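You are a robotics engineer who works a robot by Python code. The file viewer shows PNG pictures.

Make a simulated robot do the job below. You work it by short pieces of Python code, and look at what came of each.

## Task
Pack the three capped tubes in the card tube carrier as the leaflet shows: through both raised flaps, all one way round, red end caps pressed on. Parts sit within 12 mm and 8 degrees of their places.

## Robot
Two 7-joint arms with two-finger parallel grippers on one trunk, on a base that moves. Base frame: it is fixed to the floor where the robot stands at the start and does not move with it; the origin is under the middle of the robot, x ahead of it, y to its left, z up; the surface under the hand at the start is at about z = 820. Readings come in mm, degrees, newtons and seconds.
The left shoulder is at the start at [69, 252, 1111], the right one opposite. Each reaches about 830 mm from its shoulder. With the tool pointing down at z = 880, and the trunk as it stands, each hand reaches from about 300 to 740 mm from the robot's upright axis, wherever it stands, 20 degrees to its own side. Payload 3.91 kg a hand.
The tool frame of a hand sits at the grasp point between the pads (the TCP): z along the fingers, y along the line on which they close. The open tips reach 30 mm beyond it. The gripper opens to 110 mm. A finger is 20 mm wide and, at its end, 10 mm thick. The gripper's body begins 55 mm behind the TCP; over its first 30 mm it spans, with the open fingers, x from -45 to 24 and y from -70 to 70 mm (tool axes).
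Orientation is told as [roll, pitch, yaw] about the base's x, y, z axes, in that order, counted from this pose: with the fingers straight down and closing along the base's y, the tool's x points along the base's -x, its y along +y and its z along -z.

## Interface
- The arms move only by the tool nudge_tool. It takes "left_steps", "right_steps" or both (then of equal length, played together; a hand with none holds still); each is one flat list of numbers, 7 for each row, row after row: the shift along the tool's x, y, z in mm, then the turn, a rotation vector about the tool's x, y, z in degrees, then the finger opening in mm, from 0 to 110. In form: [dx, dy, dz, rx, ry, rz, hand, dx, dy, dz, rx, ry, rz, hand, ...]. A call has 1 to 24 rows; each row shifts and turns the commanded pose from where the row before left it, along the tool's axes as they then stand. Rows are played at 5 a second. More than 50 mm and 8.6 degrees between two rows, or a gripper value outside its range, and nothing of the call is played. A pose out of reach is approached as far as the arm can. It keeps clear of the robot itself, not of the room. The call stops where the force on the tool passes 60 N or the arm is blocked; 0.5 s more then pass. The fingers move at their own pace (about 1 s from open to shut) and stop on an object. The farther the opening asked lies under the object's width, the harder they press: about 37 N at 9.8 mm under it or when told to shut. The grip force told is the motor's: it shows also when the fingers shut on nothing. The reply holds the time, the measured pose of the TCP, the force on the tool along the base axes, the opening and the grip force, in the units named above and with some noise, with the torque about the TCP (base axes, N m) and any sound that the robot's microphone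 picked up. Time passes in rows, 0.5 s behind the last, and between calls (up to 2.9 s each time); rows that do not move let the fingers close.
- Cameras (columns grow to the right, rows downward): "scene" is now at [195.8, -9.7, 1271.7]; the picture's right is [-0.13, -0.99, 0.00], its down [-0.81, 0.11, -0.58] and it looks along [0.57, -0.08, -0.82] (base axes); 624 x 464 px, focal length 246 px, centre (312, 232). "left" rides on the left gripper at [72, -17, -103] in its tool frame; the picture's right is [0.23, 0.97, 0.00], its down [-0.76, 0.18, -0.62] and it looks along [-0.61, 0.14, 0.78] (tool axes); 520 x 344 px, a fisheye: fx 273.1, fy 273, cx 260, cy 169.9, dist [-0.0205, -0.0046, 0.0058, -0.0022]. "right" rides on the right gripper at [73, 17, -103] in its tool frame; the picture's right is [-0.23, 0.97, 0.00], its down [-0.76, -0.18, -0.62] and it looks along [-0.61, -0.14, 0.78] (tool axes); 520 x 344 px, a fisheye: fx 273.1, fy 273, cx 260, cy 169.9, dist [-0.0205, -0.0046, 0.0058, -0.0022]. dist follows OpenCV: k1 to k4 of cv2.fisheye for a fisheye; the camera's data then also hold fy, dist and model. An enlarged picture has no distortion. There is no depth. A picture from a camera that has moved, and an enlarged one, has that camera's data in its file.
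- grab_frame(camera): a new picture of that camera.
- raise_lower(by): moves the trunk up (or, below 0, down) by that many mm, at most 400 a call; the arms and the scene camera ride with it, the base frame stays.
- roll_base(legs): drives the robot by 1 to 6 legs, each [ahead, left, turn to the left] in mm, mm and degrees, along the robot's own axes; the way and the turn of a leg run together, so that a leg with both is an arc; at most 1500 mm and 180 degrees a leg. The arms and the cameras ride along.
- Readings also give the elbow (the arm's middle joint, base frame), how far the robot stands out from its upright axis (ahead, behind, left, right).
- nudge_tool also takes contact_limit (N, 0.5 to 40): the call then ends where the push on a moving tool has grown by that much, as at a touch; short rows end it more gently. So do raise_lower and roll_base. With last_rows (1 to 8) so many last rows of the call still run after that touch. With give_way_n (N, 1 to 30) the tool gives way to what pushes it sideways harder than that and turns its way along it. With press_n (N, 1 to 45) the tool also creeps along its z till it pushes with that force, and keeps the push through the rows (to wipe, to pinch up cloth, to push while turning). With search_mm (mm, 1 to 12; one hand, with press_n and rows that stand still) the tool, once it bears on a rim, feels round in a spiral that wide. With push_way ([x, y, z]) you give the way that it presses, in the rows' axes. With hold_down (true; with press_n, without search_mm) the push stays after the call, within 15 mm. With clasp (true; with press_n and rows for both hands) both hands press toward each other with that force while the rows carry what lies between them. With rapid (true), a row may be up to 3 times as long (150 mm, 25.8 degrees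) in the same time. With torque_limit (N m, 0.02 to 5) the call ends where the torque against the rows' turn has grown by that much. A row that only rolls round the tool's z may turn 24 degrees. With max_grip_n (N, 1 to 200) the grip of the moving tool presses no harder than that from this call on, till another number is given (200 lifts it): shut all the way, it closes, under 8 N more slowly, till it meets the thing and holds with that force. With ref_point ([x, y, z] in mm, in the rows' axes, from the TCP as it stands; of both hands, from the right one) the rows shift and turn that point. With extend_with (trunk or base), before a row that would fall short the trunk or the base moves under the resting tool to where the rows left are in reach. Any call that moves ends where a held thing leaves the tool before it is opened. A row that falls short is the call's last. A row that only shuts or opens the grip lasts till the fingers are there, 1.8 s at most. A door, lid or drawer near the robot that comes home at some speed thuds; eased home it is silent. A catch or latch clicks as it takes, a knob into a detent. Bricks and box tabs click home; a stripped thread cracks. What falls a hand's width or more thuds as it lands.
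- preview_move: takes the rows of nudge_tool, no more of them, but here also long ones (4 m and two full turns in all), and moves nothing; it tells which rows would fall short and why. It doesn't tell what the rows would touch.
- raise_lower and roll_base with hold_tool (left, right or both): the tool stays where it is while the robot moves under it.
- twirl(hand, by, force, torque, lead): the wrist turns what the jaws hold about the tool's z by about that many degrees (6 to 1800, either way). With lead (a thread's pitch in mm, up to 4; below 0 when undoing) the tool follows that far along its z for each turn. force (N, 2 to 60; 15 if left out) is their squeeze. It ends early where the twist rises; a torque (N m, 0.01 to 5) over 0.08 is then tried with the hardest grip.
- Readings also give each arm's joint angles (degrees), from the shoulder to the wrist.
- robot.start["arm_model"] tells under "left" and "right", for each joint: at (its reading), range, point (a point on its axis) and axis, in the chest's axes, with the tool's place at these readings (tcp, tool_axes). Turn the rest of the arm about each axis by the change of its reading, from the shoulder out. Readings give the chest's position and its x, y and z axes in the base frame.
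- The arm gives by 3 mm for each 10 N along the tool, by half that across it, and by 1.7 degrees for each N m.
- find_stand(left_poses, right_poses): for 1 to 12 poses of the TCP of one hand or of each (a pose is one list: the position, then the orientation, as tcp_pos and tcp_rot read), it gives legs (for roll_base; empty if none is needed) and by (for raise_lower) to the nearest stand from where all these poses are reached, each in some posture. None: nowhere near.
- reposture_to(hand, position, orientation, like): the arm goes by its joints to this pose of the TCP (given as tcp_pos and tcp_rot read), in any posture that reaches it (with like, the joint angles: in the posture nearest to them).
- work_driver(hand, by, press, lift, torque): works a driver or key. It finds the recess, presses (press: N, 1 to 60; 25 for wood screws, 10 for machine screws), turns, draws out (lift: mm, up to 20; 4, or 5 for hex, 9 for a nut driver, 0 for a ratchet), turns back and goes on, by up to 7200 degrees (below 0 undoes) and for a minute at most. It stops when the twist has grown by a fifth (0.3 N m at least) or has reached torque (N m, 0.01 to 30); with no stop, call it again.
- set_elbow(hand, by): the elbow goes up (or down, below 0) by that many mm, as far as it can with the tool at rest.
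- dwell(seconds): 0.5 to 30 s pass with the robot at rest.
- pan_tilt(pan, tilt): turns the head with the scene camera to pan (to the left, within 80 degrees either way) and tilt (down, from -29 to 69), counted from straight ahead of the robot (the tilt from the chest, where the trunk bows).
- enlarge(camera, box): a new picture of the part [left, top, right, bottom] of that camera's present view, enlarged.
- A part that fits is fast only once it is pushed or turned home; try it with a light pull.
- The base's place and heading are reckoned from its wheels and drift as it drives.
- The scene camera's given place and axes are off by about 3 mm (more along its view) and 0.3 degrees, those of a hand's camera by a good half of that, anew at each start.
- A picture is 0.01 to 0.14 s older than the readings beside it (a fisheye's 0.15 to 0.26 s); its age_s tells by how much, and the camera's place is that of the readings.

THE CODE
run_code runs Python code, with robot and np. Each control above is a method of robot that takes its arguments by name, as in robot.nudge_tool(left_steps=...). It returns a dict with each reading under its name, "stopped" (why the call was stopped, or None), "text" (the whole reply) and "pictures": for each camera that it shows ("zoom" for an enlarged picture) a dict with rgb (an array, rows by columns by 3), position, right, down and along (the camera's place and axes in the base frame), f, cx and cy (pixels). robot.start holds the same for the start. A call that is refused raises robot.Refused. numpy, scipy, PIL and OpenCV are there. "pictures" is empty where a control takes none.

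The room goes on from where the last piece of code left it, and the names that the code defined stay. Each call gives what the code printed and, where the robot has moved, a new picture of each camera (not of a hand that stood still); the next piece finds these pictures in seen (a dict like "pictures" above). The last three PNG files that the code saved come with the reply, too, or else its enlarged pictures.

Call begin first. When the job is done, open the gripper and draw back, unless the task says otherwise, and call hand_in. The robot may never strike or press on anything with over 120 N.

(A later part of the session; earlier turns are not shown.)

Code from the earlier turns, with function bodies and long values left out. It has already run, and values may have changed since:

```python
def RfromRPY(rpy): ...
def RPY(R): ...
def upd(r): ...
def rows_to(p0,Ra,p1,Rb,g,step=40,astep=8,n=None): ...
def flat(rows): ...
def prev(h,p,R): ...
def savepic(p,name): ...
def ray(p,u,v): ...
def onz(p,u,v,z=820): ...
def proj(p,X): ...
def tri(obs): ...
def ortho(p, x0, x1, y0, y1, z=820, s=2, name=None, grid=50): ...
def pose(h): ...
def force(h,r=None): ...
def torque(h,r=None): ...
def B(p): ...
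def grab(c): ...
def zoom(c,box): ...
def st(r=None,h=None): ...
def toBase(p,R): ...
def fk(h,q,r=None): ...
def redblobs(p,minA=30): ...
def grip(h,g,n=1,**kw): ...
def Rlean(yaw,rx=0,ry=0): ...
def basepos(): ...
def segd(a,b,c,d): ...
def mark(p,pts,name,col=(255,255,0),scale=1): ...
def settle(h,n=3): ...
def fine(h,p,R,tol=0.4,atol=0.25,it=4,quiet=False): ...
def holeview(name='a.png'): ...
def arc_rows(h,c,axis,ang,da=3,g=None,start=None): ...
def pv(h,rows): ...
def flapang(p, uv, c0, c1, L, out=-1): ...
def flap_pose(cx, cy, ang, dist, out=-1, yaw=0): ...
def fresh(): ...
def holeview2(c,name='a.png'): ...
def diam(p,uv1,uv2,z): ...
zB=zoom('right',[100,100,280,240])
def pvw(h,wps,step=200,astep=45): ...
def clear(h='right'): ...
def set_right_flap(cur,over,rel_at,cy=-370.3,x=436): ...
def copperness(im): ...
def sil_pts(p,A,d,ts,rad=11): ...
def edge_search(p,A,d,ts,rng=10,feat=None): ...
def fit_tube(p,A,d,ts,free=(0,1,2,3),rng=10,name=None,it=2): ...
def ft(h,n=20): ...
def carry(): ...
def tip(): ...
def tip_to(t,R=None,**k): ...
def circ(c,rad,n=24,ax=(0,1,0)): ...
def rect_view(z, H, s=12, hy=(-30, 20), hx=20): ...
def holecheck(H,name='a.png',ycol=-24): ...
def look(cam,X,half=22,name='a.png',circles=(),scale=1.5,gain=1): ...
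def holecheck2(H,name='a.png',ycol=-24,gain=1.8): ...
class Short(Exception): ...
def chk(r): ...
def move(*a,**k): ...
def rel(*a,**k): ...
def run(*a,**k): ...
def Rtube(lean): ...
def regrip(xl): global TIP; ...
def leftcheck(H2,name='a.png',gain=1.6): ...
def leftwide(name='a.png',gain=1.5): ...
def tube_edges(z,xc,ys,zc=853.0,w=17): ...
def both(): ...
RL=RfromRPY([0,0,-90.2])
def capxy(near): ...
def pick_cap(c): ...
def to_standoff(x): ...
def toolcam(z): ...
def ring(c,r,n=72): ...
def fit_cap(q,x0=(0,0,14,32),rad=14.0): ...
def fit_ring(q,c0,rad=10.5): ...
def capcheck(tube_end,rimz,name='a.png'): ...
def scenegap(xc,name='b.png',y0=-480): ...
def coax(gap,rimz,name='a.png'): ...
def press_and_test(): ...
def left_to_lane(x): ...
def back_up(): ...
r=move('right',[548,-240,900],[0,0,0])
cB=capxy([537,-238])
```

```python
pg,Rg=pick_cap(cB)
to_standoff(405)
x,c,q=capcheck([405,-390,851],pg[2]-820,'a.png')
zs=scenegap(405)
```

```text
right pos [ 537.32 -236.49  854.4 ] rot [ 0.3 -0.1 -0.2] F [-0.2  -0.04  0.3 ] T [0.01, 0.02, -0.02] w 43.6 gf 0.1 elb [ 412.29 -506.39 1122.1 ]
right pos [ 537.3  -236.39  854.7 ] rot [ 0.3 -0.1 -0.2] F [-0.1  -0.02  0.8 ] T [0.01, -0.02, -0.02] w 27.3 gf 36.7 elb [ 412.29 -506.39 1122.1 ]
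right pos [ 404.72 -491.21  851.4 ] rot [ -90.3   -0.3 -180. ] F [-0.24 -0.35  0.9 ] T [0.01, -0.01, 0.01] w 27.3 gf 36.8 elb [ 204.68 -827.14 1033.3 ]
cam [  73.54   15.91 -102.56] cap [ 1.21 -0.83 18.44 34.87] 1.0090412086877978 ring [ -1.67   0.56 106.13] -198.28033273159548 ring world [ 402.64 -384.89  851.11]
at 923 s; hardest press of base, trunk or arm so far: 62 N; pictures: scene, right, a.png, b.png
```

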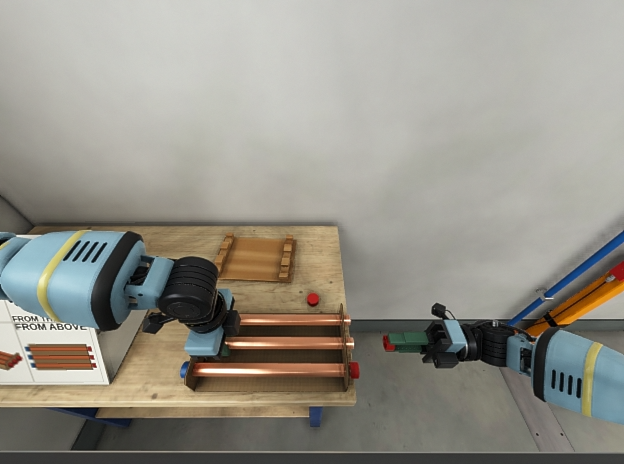

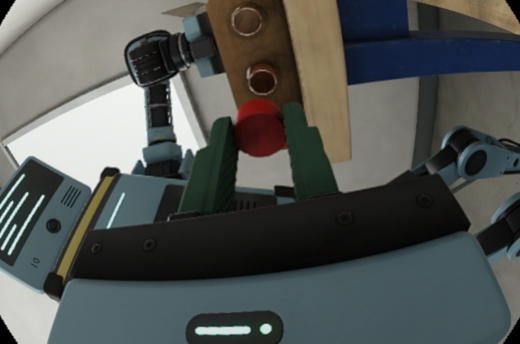

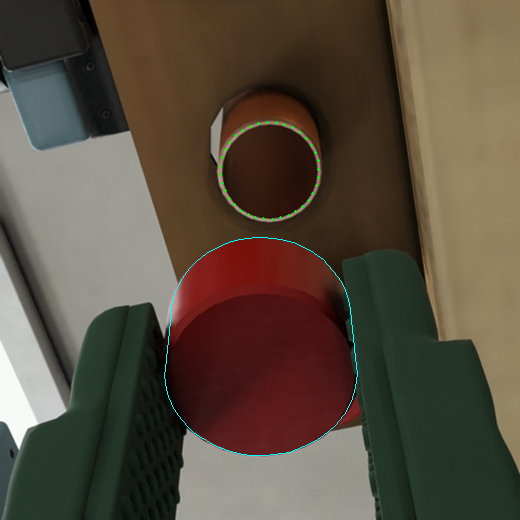

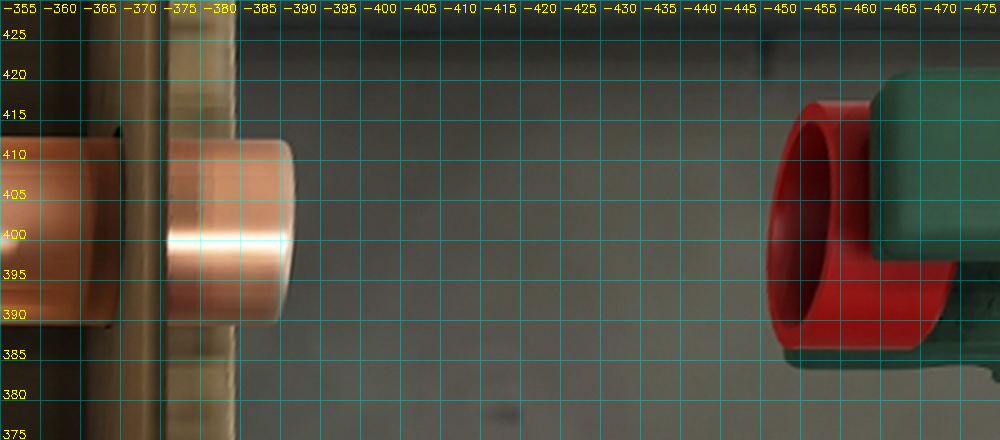

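```python
r=rel('left',[0,-2,0],n=2)
r=run('right',[[0,2.05,0,0,0,0,0]]+[[0,0,11,0,0,0,0]]*5)
zs=scenegap(405,'b.png',-440)
coax(7.7,pg[2]-820)
```

```text
left pos [ 406.06 -130.14  867.4 ] rot [ -0.1  -0.1 -90.4] F [-0.03  0.71 -0.4 ] T [0.01, 0.0, 0.02] w 21.2 gf 37.0 elb [ 353.92  148.43 1173.4 ]
right pos [ 405.02 -434.12  850.3 ] rot [ -90.2   -0.1 -179.8] F [ 1.03  0.49 -0.1 ] T [0.01, -0.04, -0.01] w 27.3 gf 36.9 elb [ 219.78 -807.49 1014.3 ]
[-1.06  0.32 11.01 35.24] 2.6849118887679855
at 926 s; hardest press of base, trunk or arm so far: 62 N; pictures: scene, right, b.png, a.png
```

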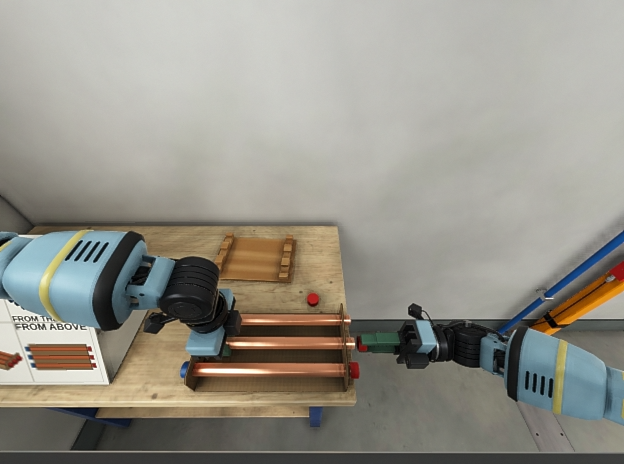

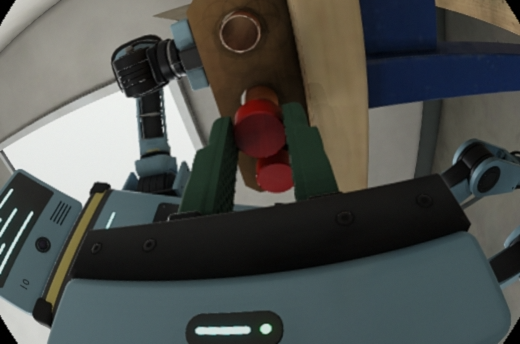

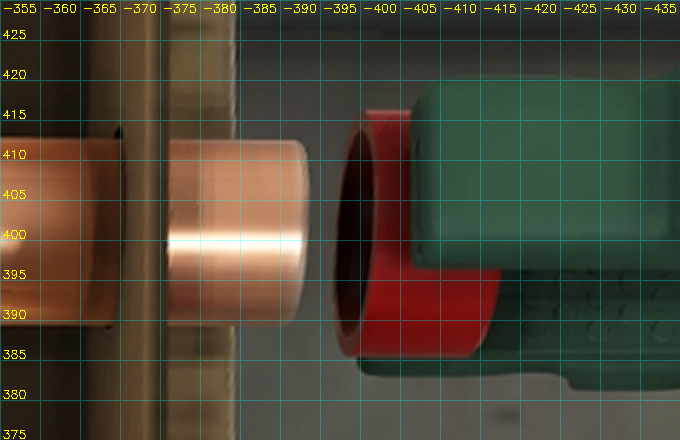

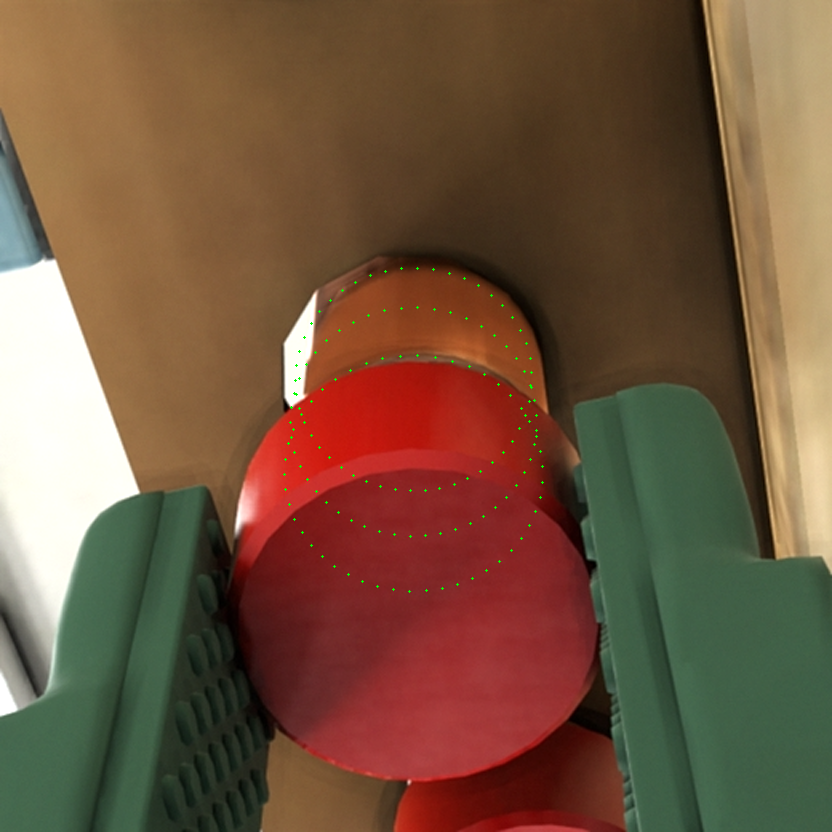

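```python
r=run('right',[[0.35,0.55,2,0,0,0,0]])
fresh();y0=pose('right')[0][1]
r=run('right',[[0,0,1.2,0,0,0,0]]*20,contact_limit=5)
r=upd(robot.dwell(seconds=1));st(r);print('travel',pose('right')[0][1]-y0)
zs=scenegap(405,'b.png',-440)
```

```text
right pos [ 404.4 -432.4  849.6] rot [ -90.2   -0.1 -179.8] F [-0.15  0.28  0.2 ] T [0.04, 0.03, 0.03] w 27.3 gf 37.4 elb [ 219.25 -804.64 1012.1 ]
right pos [ 404.68 -412.32  850.  ] rot [ -90.1   -0.2 -179.8] F [-0.83 -0.46  0.6 ] T [-0.07, 0.01, -0.03] w 27.3 gf 37.1 elb [ 226.21 -796.55 1005.1 ]
STOPPED: stopped in row 20 (right hand): the force on the tool changed by as much as was asked; the commanded pose now lies on the row's line, as far along as the tool got
  >> heard: snap
left pos [ 405.89 -129.76  866.4 ] rot [ -0.1  -0.1 -90.4] F [-0.09  0.49  0.2 ] T [-0.02, -0.01, 0.03] w 21.2 gf 37.0 elb [ 352.24  148.73 1176.6 ]
right pos [ 404.68 -412.32  850.  ] rot [ -90.1   -0.2 -179.8] F [ 0.17 -1.49  0.8 ] T [-0.1, -0.01, -0.02] w 27.3 gf 37.0 elb [ 226.21 -796.55 1005.1 ]
travel 20.196791703107294
at 934 s; hardest press of base, trunk or arm so far: 62 N; pictures: scene, right, b.png
```

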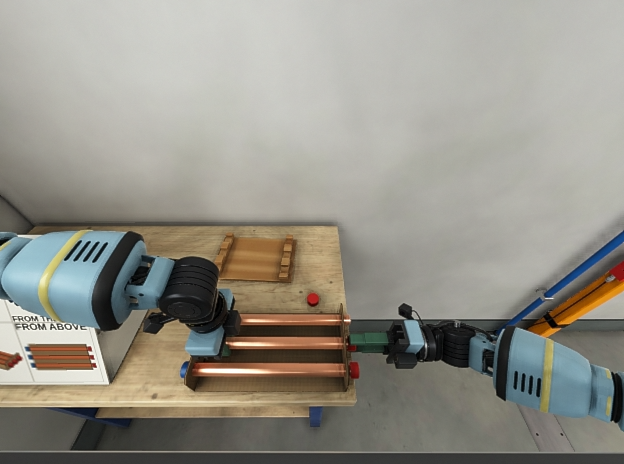

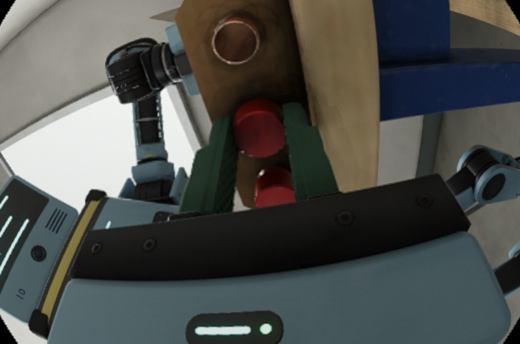

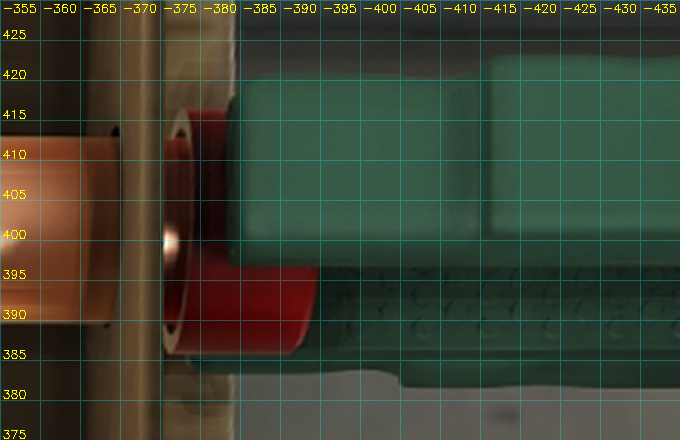

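```python
def finish_cap():
    r=run('right',[[0,0,0.7,0,0,0,0]]*9+[[0,0,0,0,0,0,0]]*3)
    r=run('right',[[0,0,-0.7,0,0,0,0]]*12+[[0,0,0,0,0,0,0]]*5)
    r=run('right',[[0,0,0.7,0,0,0,0]]*3+[[0,0,0,0,0,0,0]]*4)
    r=grip('right',36,3)
    r=run('right',[[0,0,-10,0,0,0,36]]*7,quiet=True)
finish_cap()
zs=scenegap(405,'b.png',-440)
left_to_lane(454.8)
back_up()
r=move('right',[527,-310,900],[0,0,0])
cC=capxy([517,-308])
```

```text
right pos [ 405.44 -410.35  849.4 ] rot [ -90.    -0.2 -179.8] F [-0.65 -9.78  3.4 ] T [-0.05, 0.01, 0.01] w 27.3 gf 36.9 elb [ 227.77 -795.65 1004.3 ]
right pos [ 406.49 -413.31  850.2 ] rot [ -90.    -0.2 -179.8] F [ 0.16  3.59 -0.1 ] T [-0.14, 0.0, -0.02] w 27.3 gf 37.0 elb [ 226.69 -799.72 1004.  ]
right pos [ 406.18 -412.76  850.7 ] rot [ -90.    -0.2 -179.8] F [-1.29  0.37  0.3 ] T [-0.12, 0.01, -0.03] w 27.3 gf 36.8 elb [ 226.75 -797.27 1003.5 ]
right pos [ 406.2  -412.86  850.7 ] rot [ -90.    -0.2 -179.8] F [ 0.   0.  -0.2] T [-0.02, 0.02, 0.0] w 36.4 gf 0.0 elb [ 226.75 -797.27 1003.5 ]
left pos [ 406.2 -129.2  865.7] rot [ -0.1   0.  -90.4] F [0.73 0.44 0.3 ] T [-0.01, 0.01, -0.04] w 34.6 gf 0.0 elb [ 349.71  152.54 1174.2 ]
left pos [ 453.9  -129.29  867.4 ] rot [  0.3   0.  -90.3] F [-0.5   0.52  0.9 ] T [-0.01, 0.04, 0.03] w 34.6 gf 0.1 elb [ 361.04  142.31 1173.4 ]
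left pos [ 454.21 -129.33  867.4 ] rot [  0.2   0.  -90.2] F [-0.75  0.78  0.2 ] T [0.01, -0.01, 0.02] w 21.3 gf 37.3 elb [ 361.04  142.31 1173.4 ]
left pos [ 454.19 -129.23  867.4 ] rot [  0.2   0.  -90.2] F [0.47 0.19 0.1 ] T [-0.01, -0.01, 0.0] w 21.3 gf 37.3 elb [ 361.04  142.31 1173.4 ]
clear {'upper': 154, 'fore': 112, 'hand': 216} wrist [ 454. -128. 1058.] elbow [ 359.  142. 1174.]
right pos [ 528.53 -311.61  900.1 ] rot [-0.1 -0.4  0.2] F [-0.31  0.04  0.2 ] T [0.01, 0.0, 0.02] w 44.1 gf 0.1 elb [ 419.25 -593.06 1154.8 ]
cap [ 517.62 -308.64  829.  ] [  145   120   233   265 45946]
at 964 s; hardest press of base, trunk or arm so far: 62 N; pictures: scene, right, left, b.png
```

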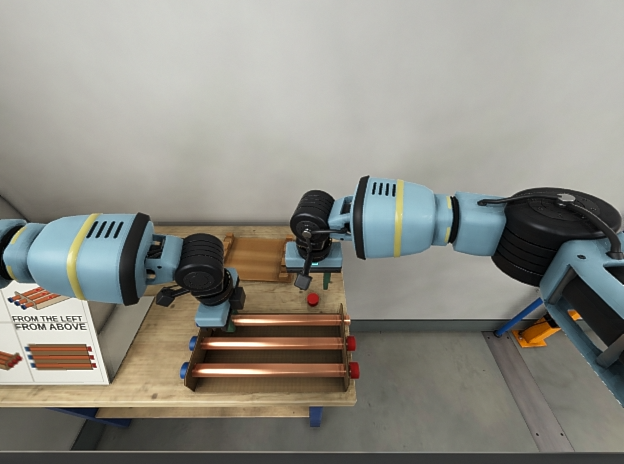

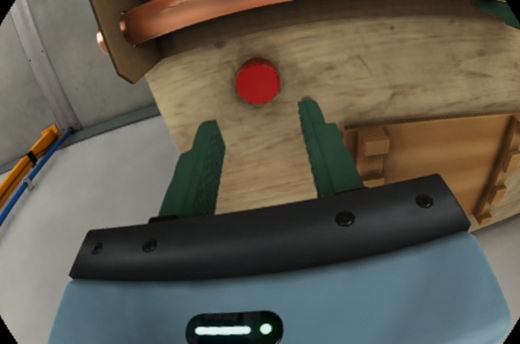

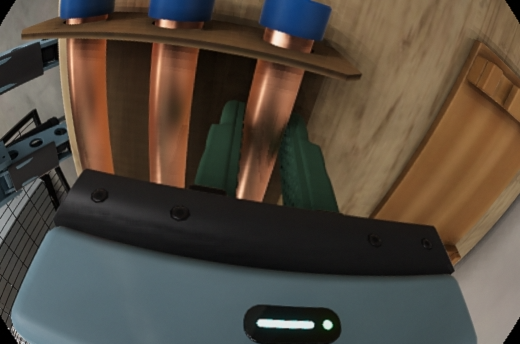

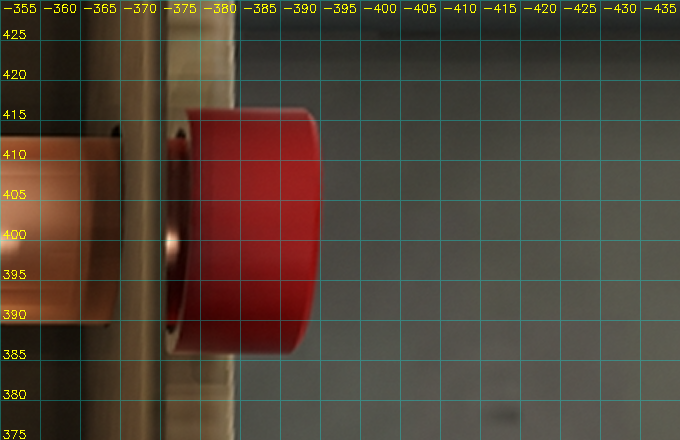

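```python
pg,Rg=pick_cap(cC)
r=rel('left',[0,-2,0],n=2)
to_standoff(455)
x,c,q=capcheck([454,-388,851],pg[2]-820,'a.png')
zs=scenegap(455)
```

```text
right pos [ 517.15 -307.19  852.9 ] rot [0.  0.3 0.1] F [0.71 0.03 0.3 ] T [-0.02, -0.0, 0.0] w 44.1 gf 0.0 elb [ 411.95 -585.96 1125.9 ]
right pos [ 517.05 -307.21  852.8 ] rot [-0.   0.3 -0.1] F [ 0.56 -0.81  0.3 ] T [-0.01, -0.01, -0.01] w 27.9 gf 37.1 elb [ 411.95 -585.96 1125.9 ]
left pos [ 454.78 -131.36  867.9 ] rot [  0.2   0.  -90.2] F [ 0.33 -0.14 -0.6 ] T [-0.07, -0.02, 0.07] w 21.3 gf 37.3 elb [ 361.95  139.02 1174.2 ]
right pos [ 454.6  -491.51  853.7 ] rot [-89.9  -0.3 179.7] F [ 0.25 -0.26  1.  ] T [-0.02, 0.03, 0.02] w 27.9 gf 37.0 elb [ 227.05 -806.67 1021.1 ]
cam [  72.46   17.61 -102.64] cap [-0.01  0.29 18.38 36.04] 1.393800479120983 ring [ -2.75   1.95 106.82] -199.3341734707144 ring world [ 452.16 -384.4   851.19]
at 982 s; hardest press of base, trunk or arm so far: 62 N; pictures: scene, right, a.png, b.png
```

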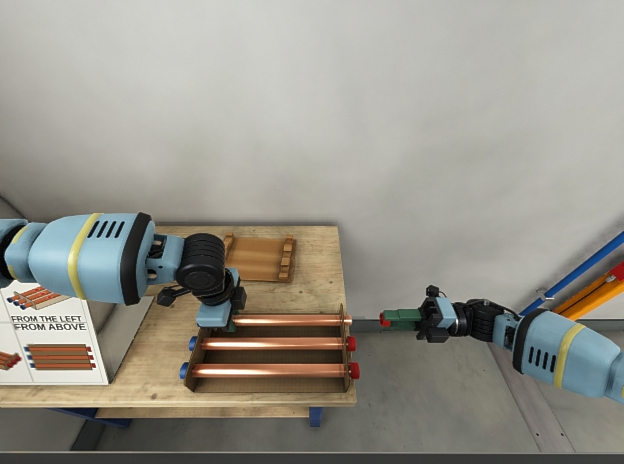

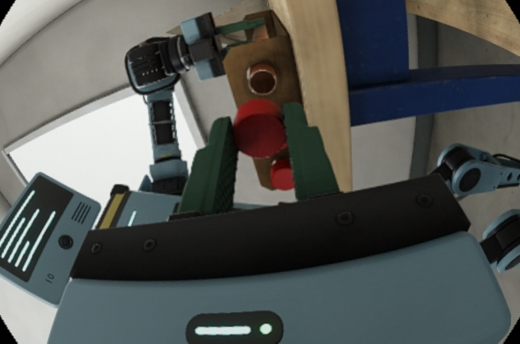

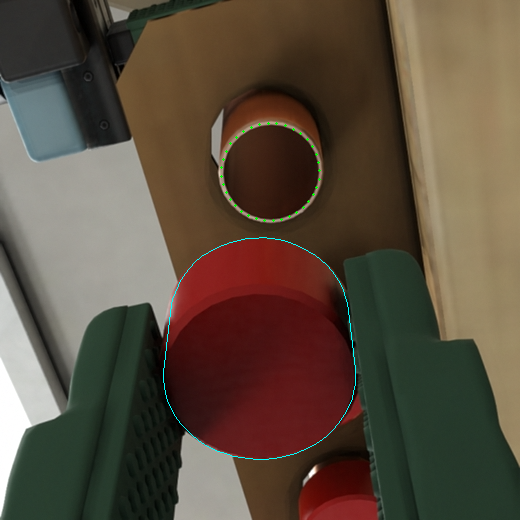

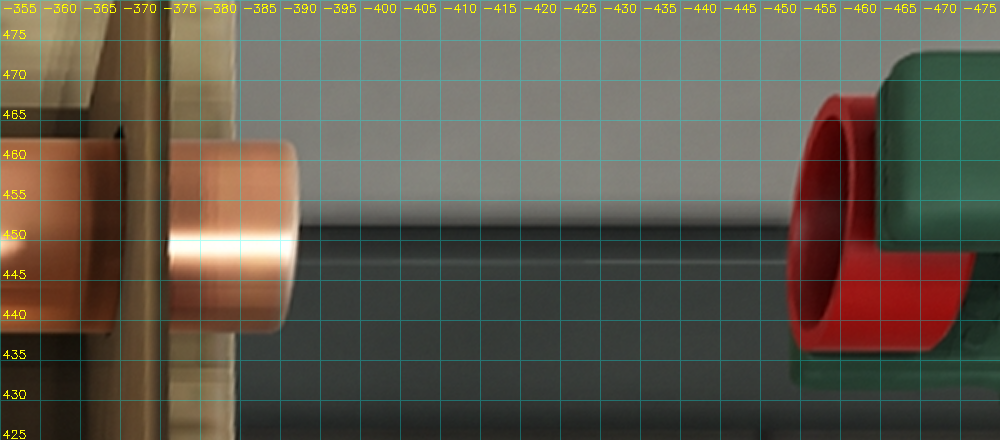

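```python
r=rel('left',[0,-1,0],n=1,quiet=True)
r=run('right',[[-0.45,2.6,0,0,0,0,0]]+[[0,0,11.6,0,0,0,0]]*5)
zs=scenegap(455,'b.png',-440)
coax(7.7,pg[2]-820)
```

```text
right pos [ 453.56 -433.24  849.9 ] rot [-89.7  -0.  179.8] F [ 0.56 -0.3   0.  ] T [0.03, 0.01, 0.0] w 27.9 gf 36.7 elb [ 242.45 -788.08 1006.9 ]
[-0.29 -1.02 16.89 35.2 ] 4.254365484743137
at 985 s; hardest press of base, trunk or arm so far: 62 N; pictures: scene, right, b.png, a.png
```

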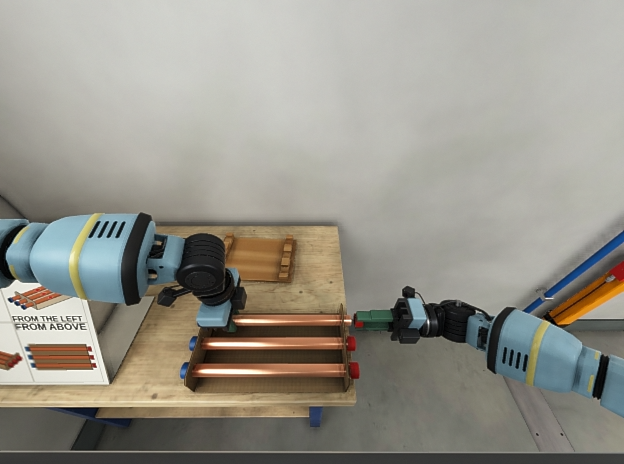

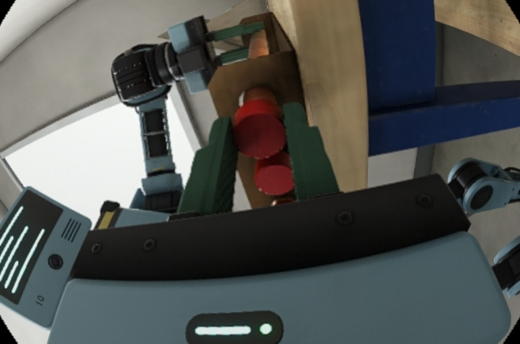

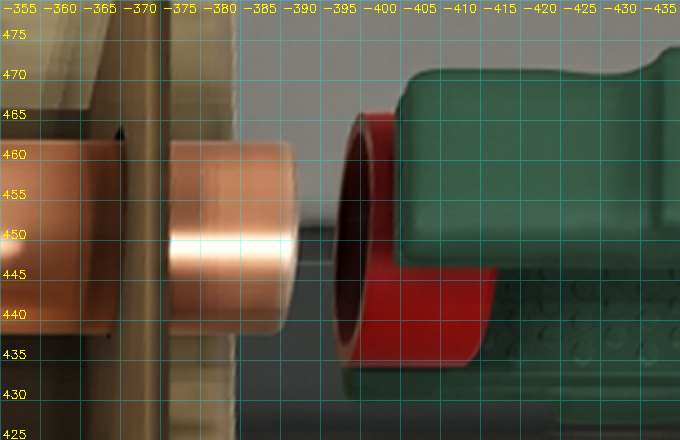

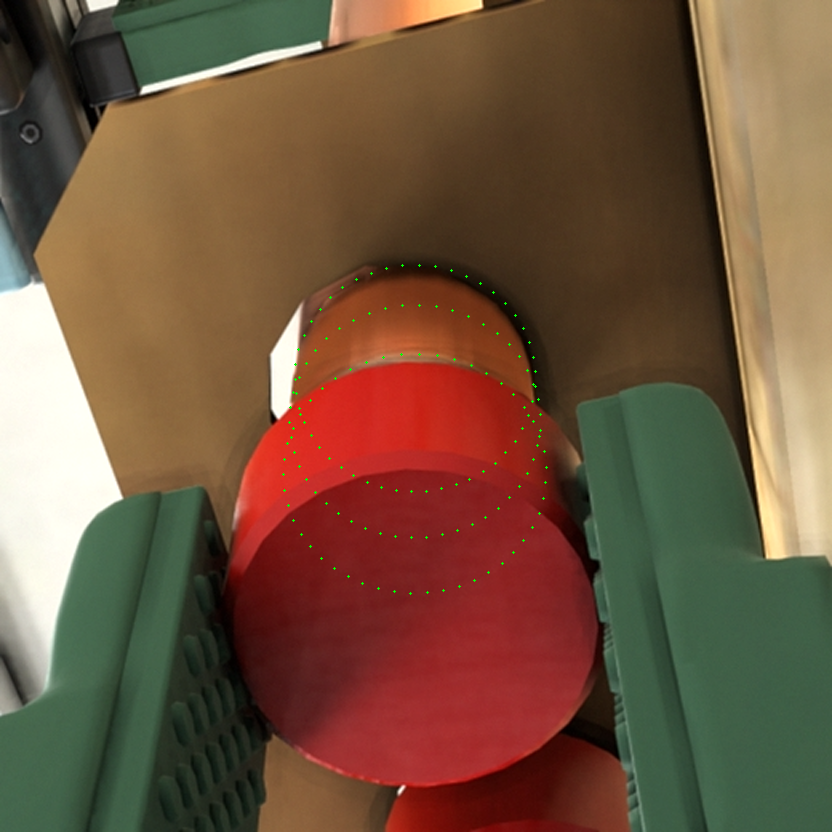

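```python
r=run('right',[[0,-0.1,2,0,0,0,0]])
fresh();y0=pose('right')[0][1]
r=run('right',[[0,0,1.2,0,0,0,0]]*22,contact_limit=5)
r=upd(robot.dwell(seconds=1));st(r);print('travel',pose('right')[0][1]-y0)
zs=scenegap(455,'b.png',-440)
```

```text
right pos [ 454.04 -430.31  850.3 ] rot [-89.7  -0.1 179.8] F [-0.59 -0.11  0.3 ] T [-0.03, -0.01, 0.03] w 27.9 gf 37.1 elb [ 244.39 -785.39 1004.2 ]
right pos [ 453.81 -409.1   849.8 ] rot [-89.8  -0.1 179.8] F [-0.76 -0.85 -1.4 ] T [0.07, -0.01, -0.04] w 27.9 gf 37.0 elb [ 251.23 -779.96  996.  ]
STOPPED: stopped in row 21 (right hand): the force on the tool changed by as much as was asked; the commanded pose now lies on the row's line, as far along as the tool got
  >> heard: snap
left pos [ 455.22 -129.86  866.6 ] rot [  0.2   0.  -90.2] F [-0.3  -0.05  0.5 ] T [-0.04, 0.01, 0.05] w 21.3 gf 37.8 elb [ 361.45  141.17 1174.9 ]
right pos [ 453.81 -409.1   849.8 ] rot [-89.8  -0.1 179.8] F [ 0.54 -0.71 -0.3 ] T [0.05, 0.01, 0.0] w 27.9 gf 37.1 elb [ 251.23 -779.96  996.  ]
travel 21.20651266290173
at 992 s; hardest press of base, trunk or arm so far: 62 N; pictures: scene, right, b.png
```

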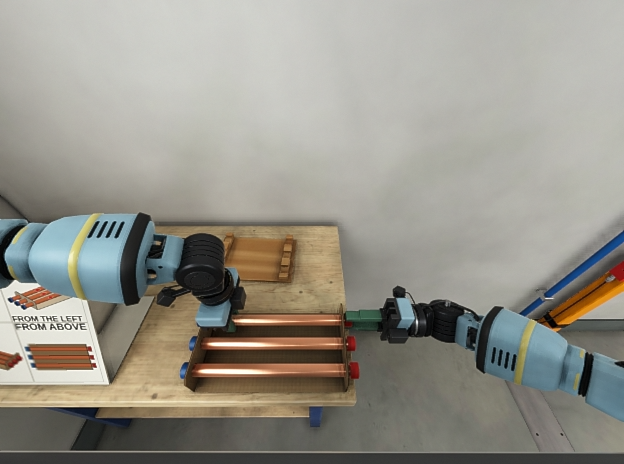

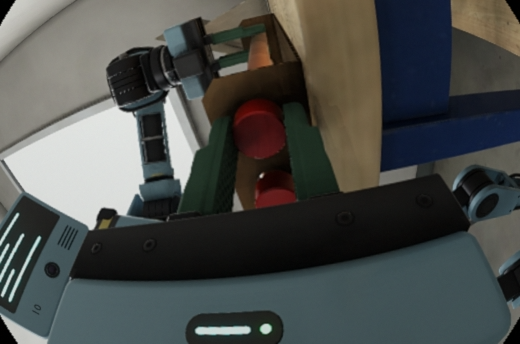

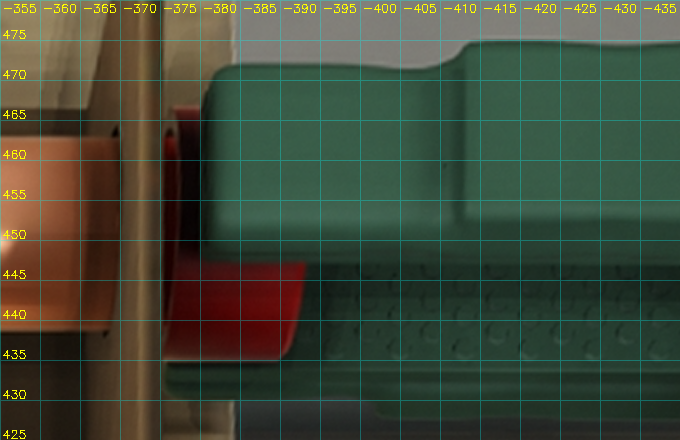

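```python
finish_cap()
r=grip('left',34,3)
r=rel('left',[0,0,90],step=15,quiet=True)
r=move('left',[420,-100,1120],[0,0,-45],quiet=True);clear('left')
back_up()
r=move('right',[470,-400,980],[0,0,-90],g=34)
fresh()
z=zoom('scene',[165,290,375,410]);savepic(z,'a.png')
ortho(z,310,500,-410,-35,z=852.4,s=3.2,name='b.png',grid=10)
```

```text
right pos [ 454.93 -407.47  850.7 ] rot [-89.8  -0.1 179.7] F [-1.16 -7.53  1.3 ] T [0.13, 0.01, 0.04] w 27.9 gf 37.0 elb [ 249.46 -776.42  997.5 ]
right pos [ 453.74 -409.82  850.  ] rot [-89.8  -0.1 179.7] F [0.41 3.33 0.1 ] T [0.1, -0.02, -0.07] w 27.9 gf 37.2 elb [ 249.66 -774.76 1000.  ]
right pos [ 453.88 -409.49  849.9 ] rot [-89.9  -0.1 179.7] F [0.28 1.27 2.5 ] T [0.04, 0.01, -0.04] w 27.9 gf 37.1 elb [ 249.66 -774.76 1000.  ]
right pos [ 453.86 -409.4   849.5 ] rot [-89.9  -0.1 179.7] F [ 0.31 -0.55 -0.3 ] T [-0.01, 0.01, 0.0] w 35.9 gf 0.1 elb [ 249.42 -777.34  995.6 ]
left pos [ 453.96 -129.07  867.6 ] rot [  0.1  -0.  -90.1] F [-0.52  0.62 -1.3 ] T [0.01, -0.02, -0.05] w 34.4 gf 0.0 elb [ 359.92  140.68 1174.8 ]
clear {'upper': 280, 'fore': 255, 'hand': 218} wrist [ 419. -100. 1309.] elbow [ 299.  185. 1295.]
right pos [ 469.52 -400.52  980.6 ] rot [  0.4   0.  -90.1] F [ 0.1   0.02 -0.3 ] T [0.02, 0.01, -0.02] w 34.0 gf 0.1 elb [ 389.81 -695.25 1196.4 ]
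at 1016 s; hardest press of base, trunk or arm so far: 62 N; pictures: scene, right, left, a.png, b.png
```

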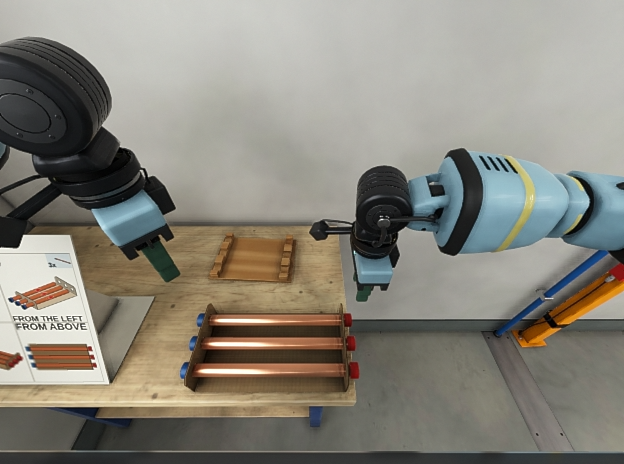

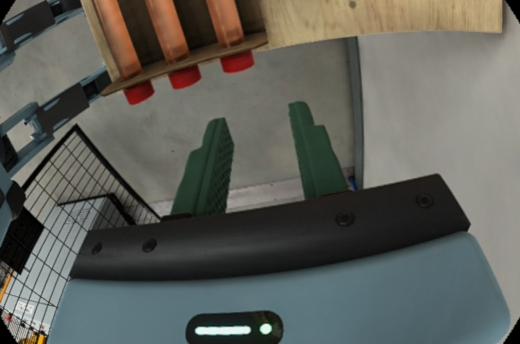

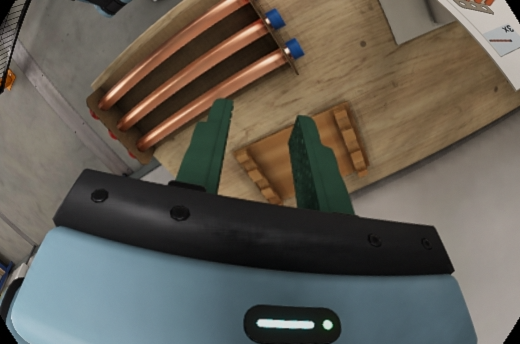

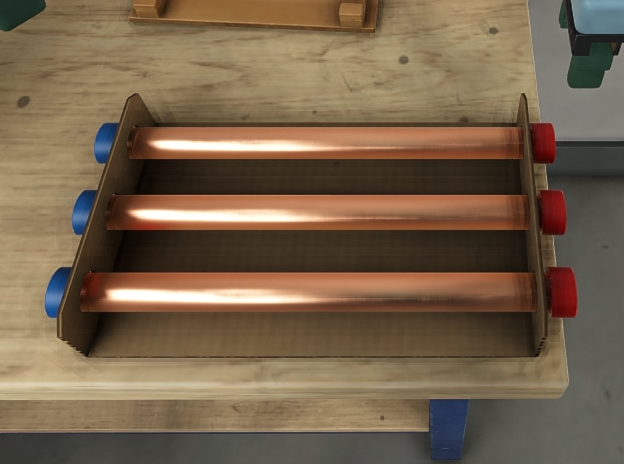

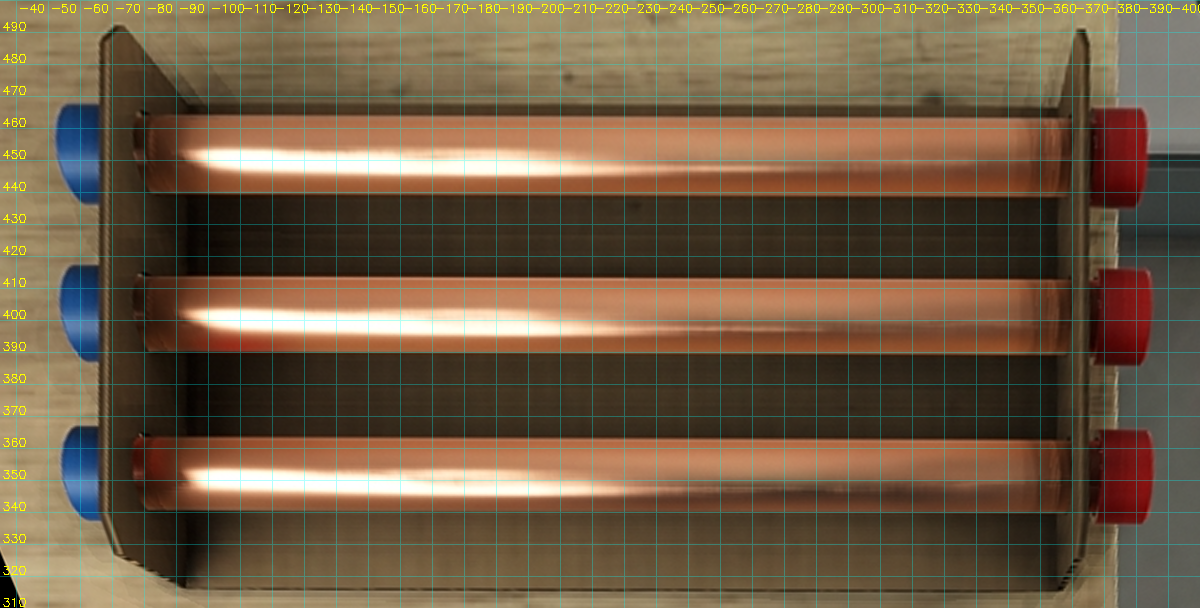

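```python
r=move('left',[430,20,1200],[0,0,0],quiet=True);clear('left')
Rm=RfromRPY([0,0,-90.2])
r=move('right',[405,-228,930],Rm,quiet=True)
r=move('right',[405,-228,890],Rm,step=12,quiet=True)
r=move('right',[405,-228,868],Rm,step=4,contact_limit=4)
if r['stopped']: raise Short('touch')
r=grip('right',0,4,max_grip_n=200)
r=rel('right',[0,0,12],step=3)
r=upd(robot.dwell(seconds=1));st(r,'right')
r=rel('right',[28,50,0],step=5)
r=rel('right',[0,0,-16],step=1.5,contact_limit=7)
r=grip('right',34,3)
r=rel('right',[0,0,90],step=12)
```

```text
clear {'upper': 332, 'fore': 299, 'hand': 192} wrist [ 429.   20. 1391.] elbow [ 227.  232. 1293.]
right pos [ 406.74 -228.02  868.6 ] rot [  0.    0.1 -90.4] F [ 0.82 -0.05 -0.3 ] T [-0.04, 0.0, -0.01] w 34.0 gf 0.0 elb [ 414.75 -530.34 1122.7 ]
right pos [ 406.43 -227.98  868.6 ] rot [ -0.1   0.1 -90.3] F [-1.38 -0.25  0.  ] T [0.03, 0.05, 0.05] w 21.6 gf 36.6 elb [ 414.75 -530.34 1122.7 ]
right pos [ 405.17 -228.31  880.4 ] rot [  0.    0.  -90.4] F [ 0.3   0.05 -5.4 ] T [-0.12, -0.0, -0.01] w 21.6 gf 37.1 elb [ 418.97 -530.08 1134.7 ]
right pos [ 405.07 -228.33  880.1 ] rot [  0.    0.  -90.4] F [-0.3  -0.05 -6.3 ] T [-0.07, 0.01, 0.0] w 21.6 gf 36.8 elb [ 418.97 -530.08 1134.7 ]
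right pos [ 433.71 -177.73  878.7 ] rot [ -0.2   0.1 -90.3] F [ 0.18  0.13 -6.5 ] T [-0.11, -0.0, -0.03] w 21.6 gf 36.9 elb [ 408.79 -481.82 1129.7 ]
right pos [ 433.53 -177.86  868.4 ] rot [ -0.1   0.2 -90.4] F [-0.3  -0.56 -2.4 ] T [-0.01, -0.01, 0.01] w 21.6 gf 37.0 elb [ 407.21 -477.64 1125.1 ]
STOPPED: stopped in row 11 (right hand): the force on the tool changed by as much as was asked; the commanded pose now lies on the row's line, as far along as the tool got
right pos [ 433.53 -177.86  868.7 ] rot [ -0.1   0.2 -90.3] F [-0.81  1.07 -0.2 ] T [-0.0, 0.01, -0.03] w 34.4 gf 0.0 elb [ 407.21 -477.64 1125.1 ]
right pos [ 434.61 -177.66  958.1 ] rot [ -0.1   0.2 -90.4] F [ 0.38  0.68 -0.6 ] T [-0.0, 0.01, 0.01] w 34.4 gf 0.1 elb [ 414.17 -486.73 1173.7 ]
at 1038 s; hardest press of base, trunk or arm so far: 62 N; pictures: scene, right, left
```

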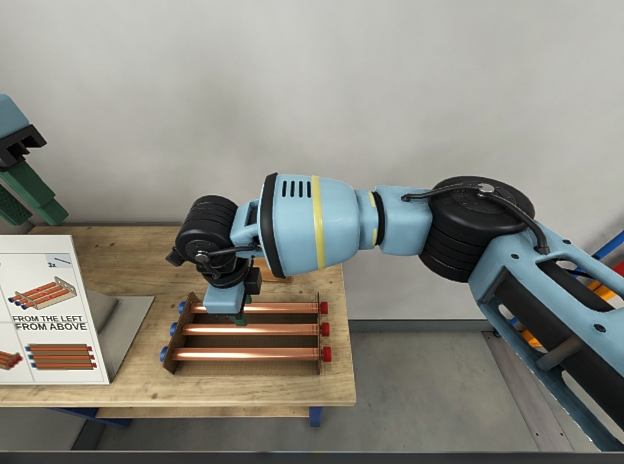

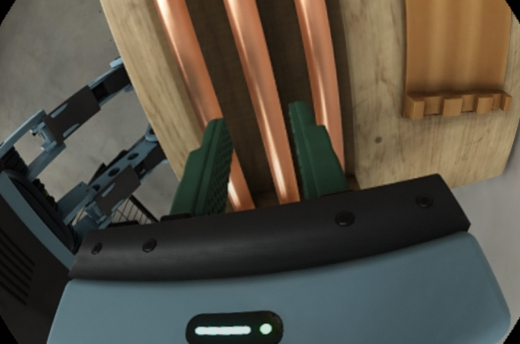

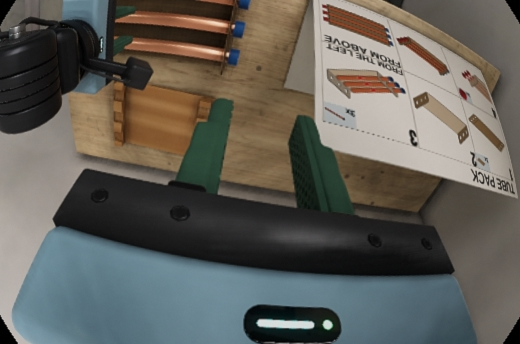

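```python
r=move('right',[500,-200,975],[0,0,-45],quiet=True)
r=move('right',[455,-80,965],[0,0,0],g=110);clear()
fresh();zA=zoom('right',[170,0,390,190]);savepic(zA,'a.png')
r=move('right',[455,-310,965],[0,0,0])
fresh();zB=zoom('right',[130,0,350,190]);savepic(zB,'b.png')
```

```text
right pos [ 475.16 -135.45  969.2 ] rot [ -0.2  -0.1 -20.3] F [-0.03  0.71  0.5 ] T [-0.02, 0.01, 0.02] w 110.0 gf 0.0 elb [ 397.79 -431.28 1176.1 ]
  >> right hand out of reach, approached as far as the arm can: row 4 (row 4: the arm would meet the robot's body; short by 16.0 mm and 6.0 degrees)
left pos [ 428.95   18.84 1201.8 ] rot [-0.2  0.2 -0.2] F [-0.23  0.16 -1.1 ] T [0.02, 0.01, 0.0] w 34.4 gf 0.0 elb [ 227.3   235.09 1296.6 ]
right pos [ 475.16 -135.45  969.2 ] rot [ -0.2  -0.1 -20.3] F [-0.03  0.71  0.5 ] T [-0.02, 0.01, 0.02] w 110.0 gf 0.0 elb [ 397.79 -431.28 1176.1 ]
  >> right hand out of reach, approached as far as the arm can: row 4 (row 4: the arm would meet the robot's body; short by 16.0 mm and 6.0 degrees)
Traceback (most recent call last):
  File "code149", line 2, in <module>
    r=move('right',[455,-80,965],[0,0,0],g=110);clear()
  File "code100", line 8, in move
    def move(*a,**k): return chk(_m2(*a,**k))
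                             ~~~^^^^^^^^^^^^^
  File "code100", line 5, in chk
    upd(r);st(r);raise Short('fell short')
                 ^^^^^^^^^^^^^^^^^^^^^^^^^
Short: fell short
at 1042 s; hardest press of base, trunk or arm so far: 62 N; pictures: scene, right
```

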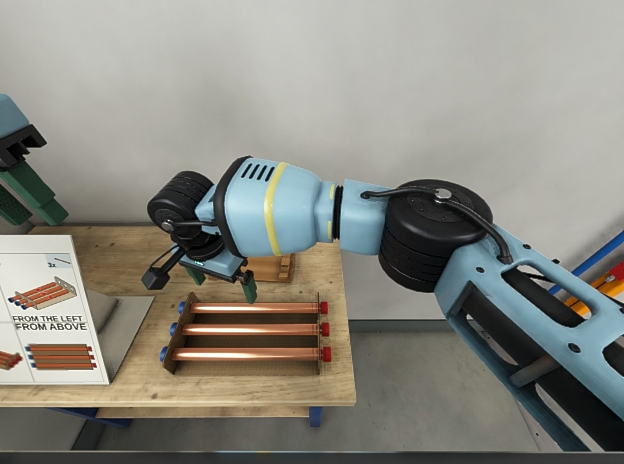

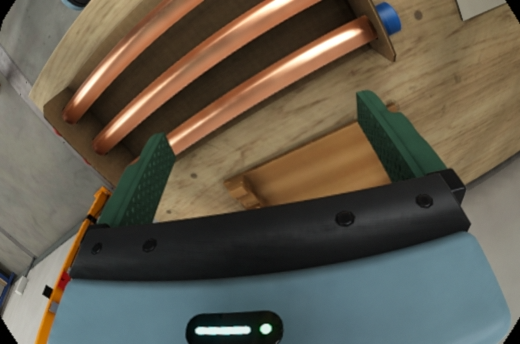

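```python
print(st())
for h in ('left','right'):
    print(h, pose(h))
r=robot.enlarge(camera='scene', box=[150,270,350,400])
from PIL import Image
Image.fromarray(r['pictures']['zoom']['rgb']).save('final_zoom.png')
r=robot.grab_frame(camera='scene')
Image.fromarray(r['pictures']['scene']['rgb']).save('final_scene.png')
r=robot.grab_frame(camera='right')
Image.fromarray(r['pictures']['right']['rgb']).save('final_right.png')
```

```text
left pos [ 428.95   18.84 1201.8 ] rot [-0.2  0.2 -0.2] F [-0.23  0.16 -1.1 ] T [0.02, 0.01, 0.0] w 34.4 gf 0.0 elb [ 227.3   235.09 1296.6 ]
right pos [ 475.16 -135.45  969.2 ] rot [ -0.2  -0.1 -20.3] F [-0.03  0.71  0.5 ] T [-0.02, 0.01, 0.02] w 110.0 gf 0.0 elb [ 397.79 -431.28 1176.1 ]
  >> right hand out of reach, approached as far as the arm can: row 4 (row 4: the arm would meet the robot's body; short by 16.0 mm and 6.0 degrees)
None
left (array([ 428.95,   18.84, 1201.8 ]), array([[-1.,  0., -0.],
       [ 0.,  1., -0.],
       [ 0., -0., -1.]]))
right (array([ 475.16, -135.45,  969.2 ]), array([[-0.94,  0.35,  0.  ],
       [ 0.35,  0.94, -0.  ],
       [-0.  , -0.  , -1.  ]]))
at 1042 s; hardest press of base, trunk or arm so far: 62 N; pictures: final_zoom.png, final_scene.png, final_right.png
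```

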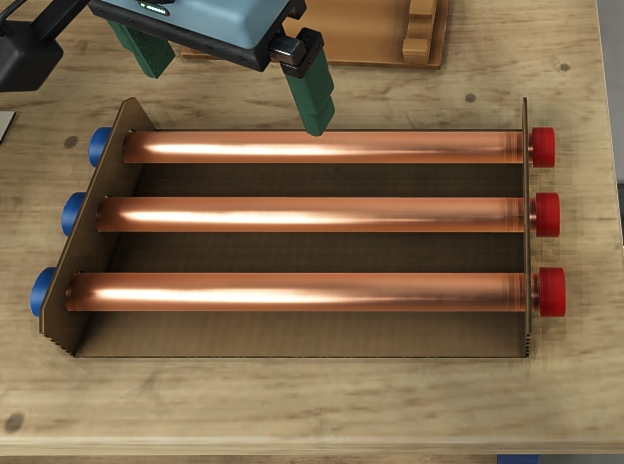

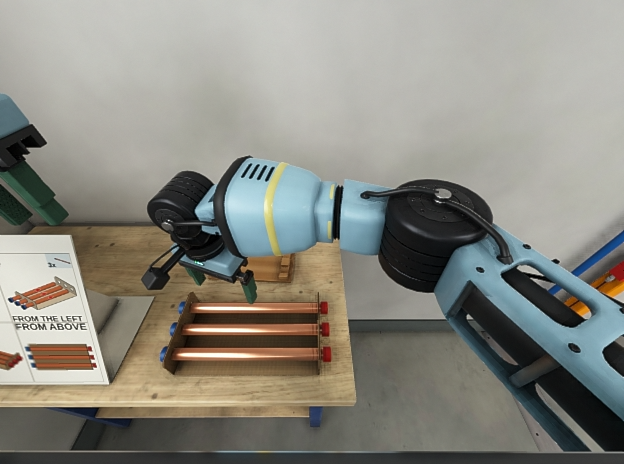

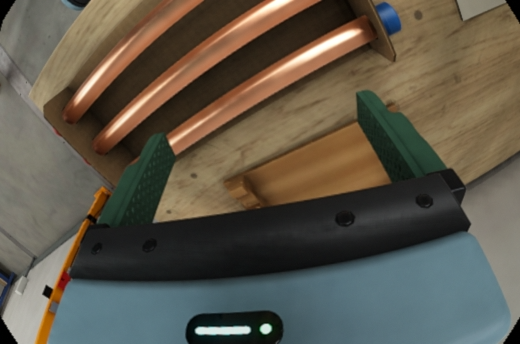

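```python
try:
    move('right',[475,-230,1050],[0,0,-10],g=110)
    move('right',[420,-480,1080],[0,0,0],g=110)
except Exception as e:
    print('EXC',e)
try:
    grip('left',110)
except Exception as e:
    print('EXC',e)
st()
r=robot.enlarge(camera='scene', box=[140,240,360,400])
Image.fromarray(r['pictures']['zoom']['rgb']).save('final_zoom.png')
r=robot.enlarge(camera='scene', box=[0,230,130,395])
Image.fromarray(r['pictures']['zoom']['rgb']).save('final_leaflet.png')
```

```text
right pos [ 474.84 -228.44 1049.1 ] rot [  0.2  -0.2 -10.4] F [-0.16 -0.23 -0.2 ] T [-0.02, -0.01, 0.02] w 110.0 gf 0.0 elb [ 419.96 -535.49 1220.4 ]
right pos [ 417.83 -479.55 1081.1 ] rot [-0.1  0.2 -0.1] F [-0.05  0.3   0.7 ] T [-0.01, -0.02, 0.04] w 110.0 gf 0.0 elb [ 337.84 -773.83 1219.1 ]
left pos [ 429.75   20.01 1201.4 ] rot [-0.2  0.2 -0.2] F [-0.59  1.01  1.1 ] T [0.02, -0.05, -0.01] w 110.0 gf 0.1 elb [ 227.43  232.68 1295.2 ]
left pos [ 429.75   20.01 1201.4 ] rot [-0.2  0.2 -0.2] F [-0.59  1.01  1.1 ] T [0.02, -0.05, -0.01] w 110.0 gf 0.1 elb [ 227.43  232.68 1295.2 ]
right pos [ 417.69 -479.88 1081.1 ] rot [-0.1  0.2 -0.1] F [0.12 0.43 0.4 ] T [0.02, -0.04, 0.02] w 110.0 gf 0.0 elb [ 337.84 -773.83 1219.1 ]
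at 1048 s; hardest press of base, trunk or arm so far: 62 N; pictures: scene, right, left, final_zoom.png, final_leaflet.png
```

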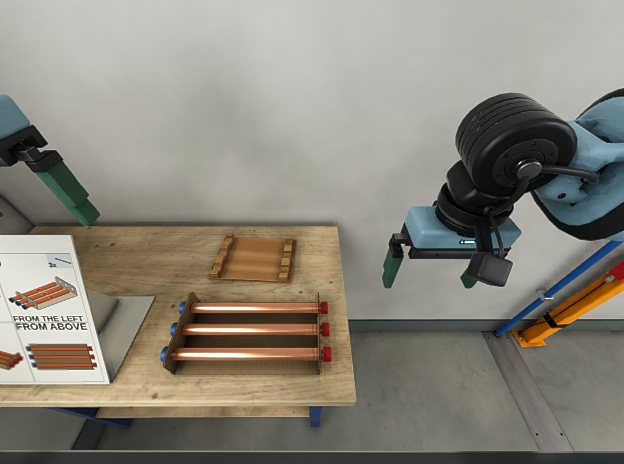

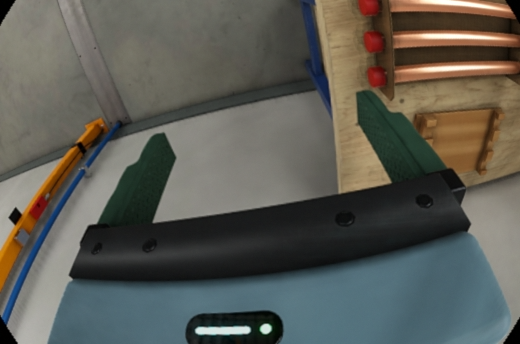

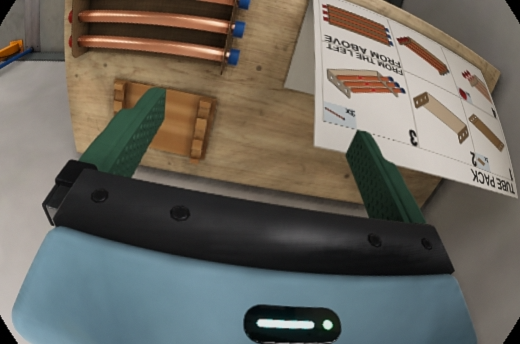

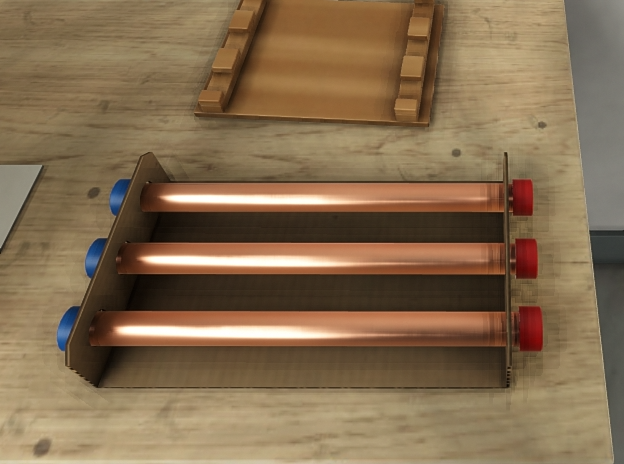

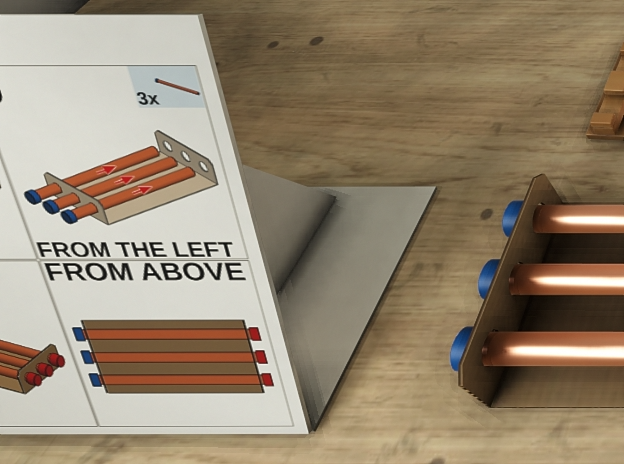

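Request:
hand_in()

```text
Handed in.
```

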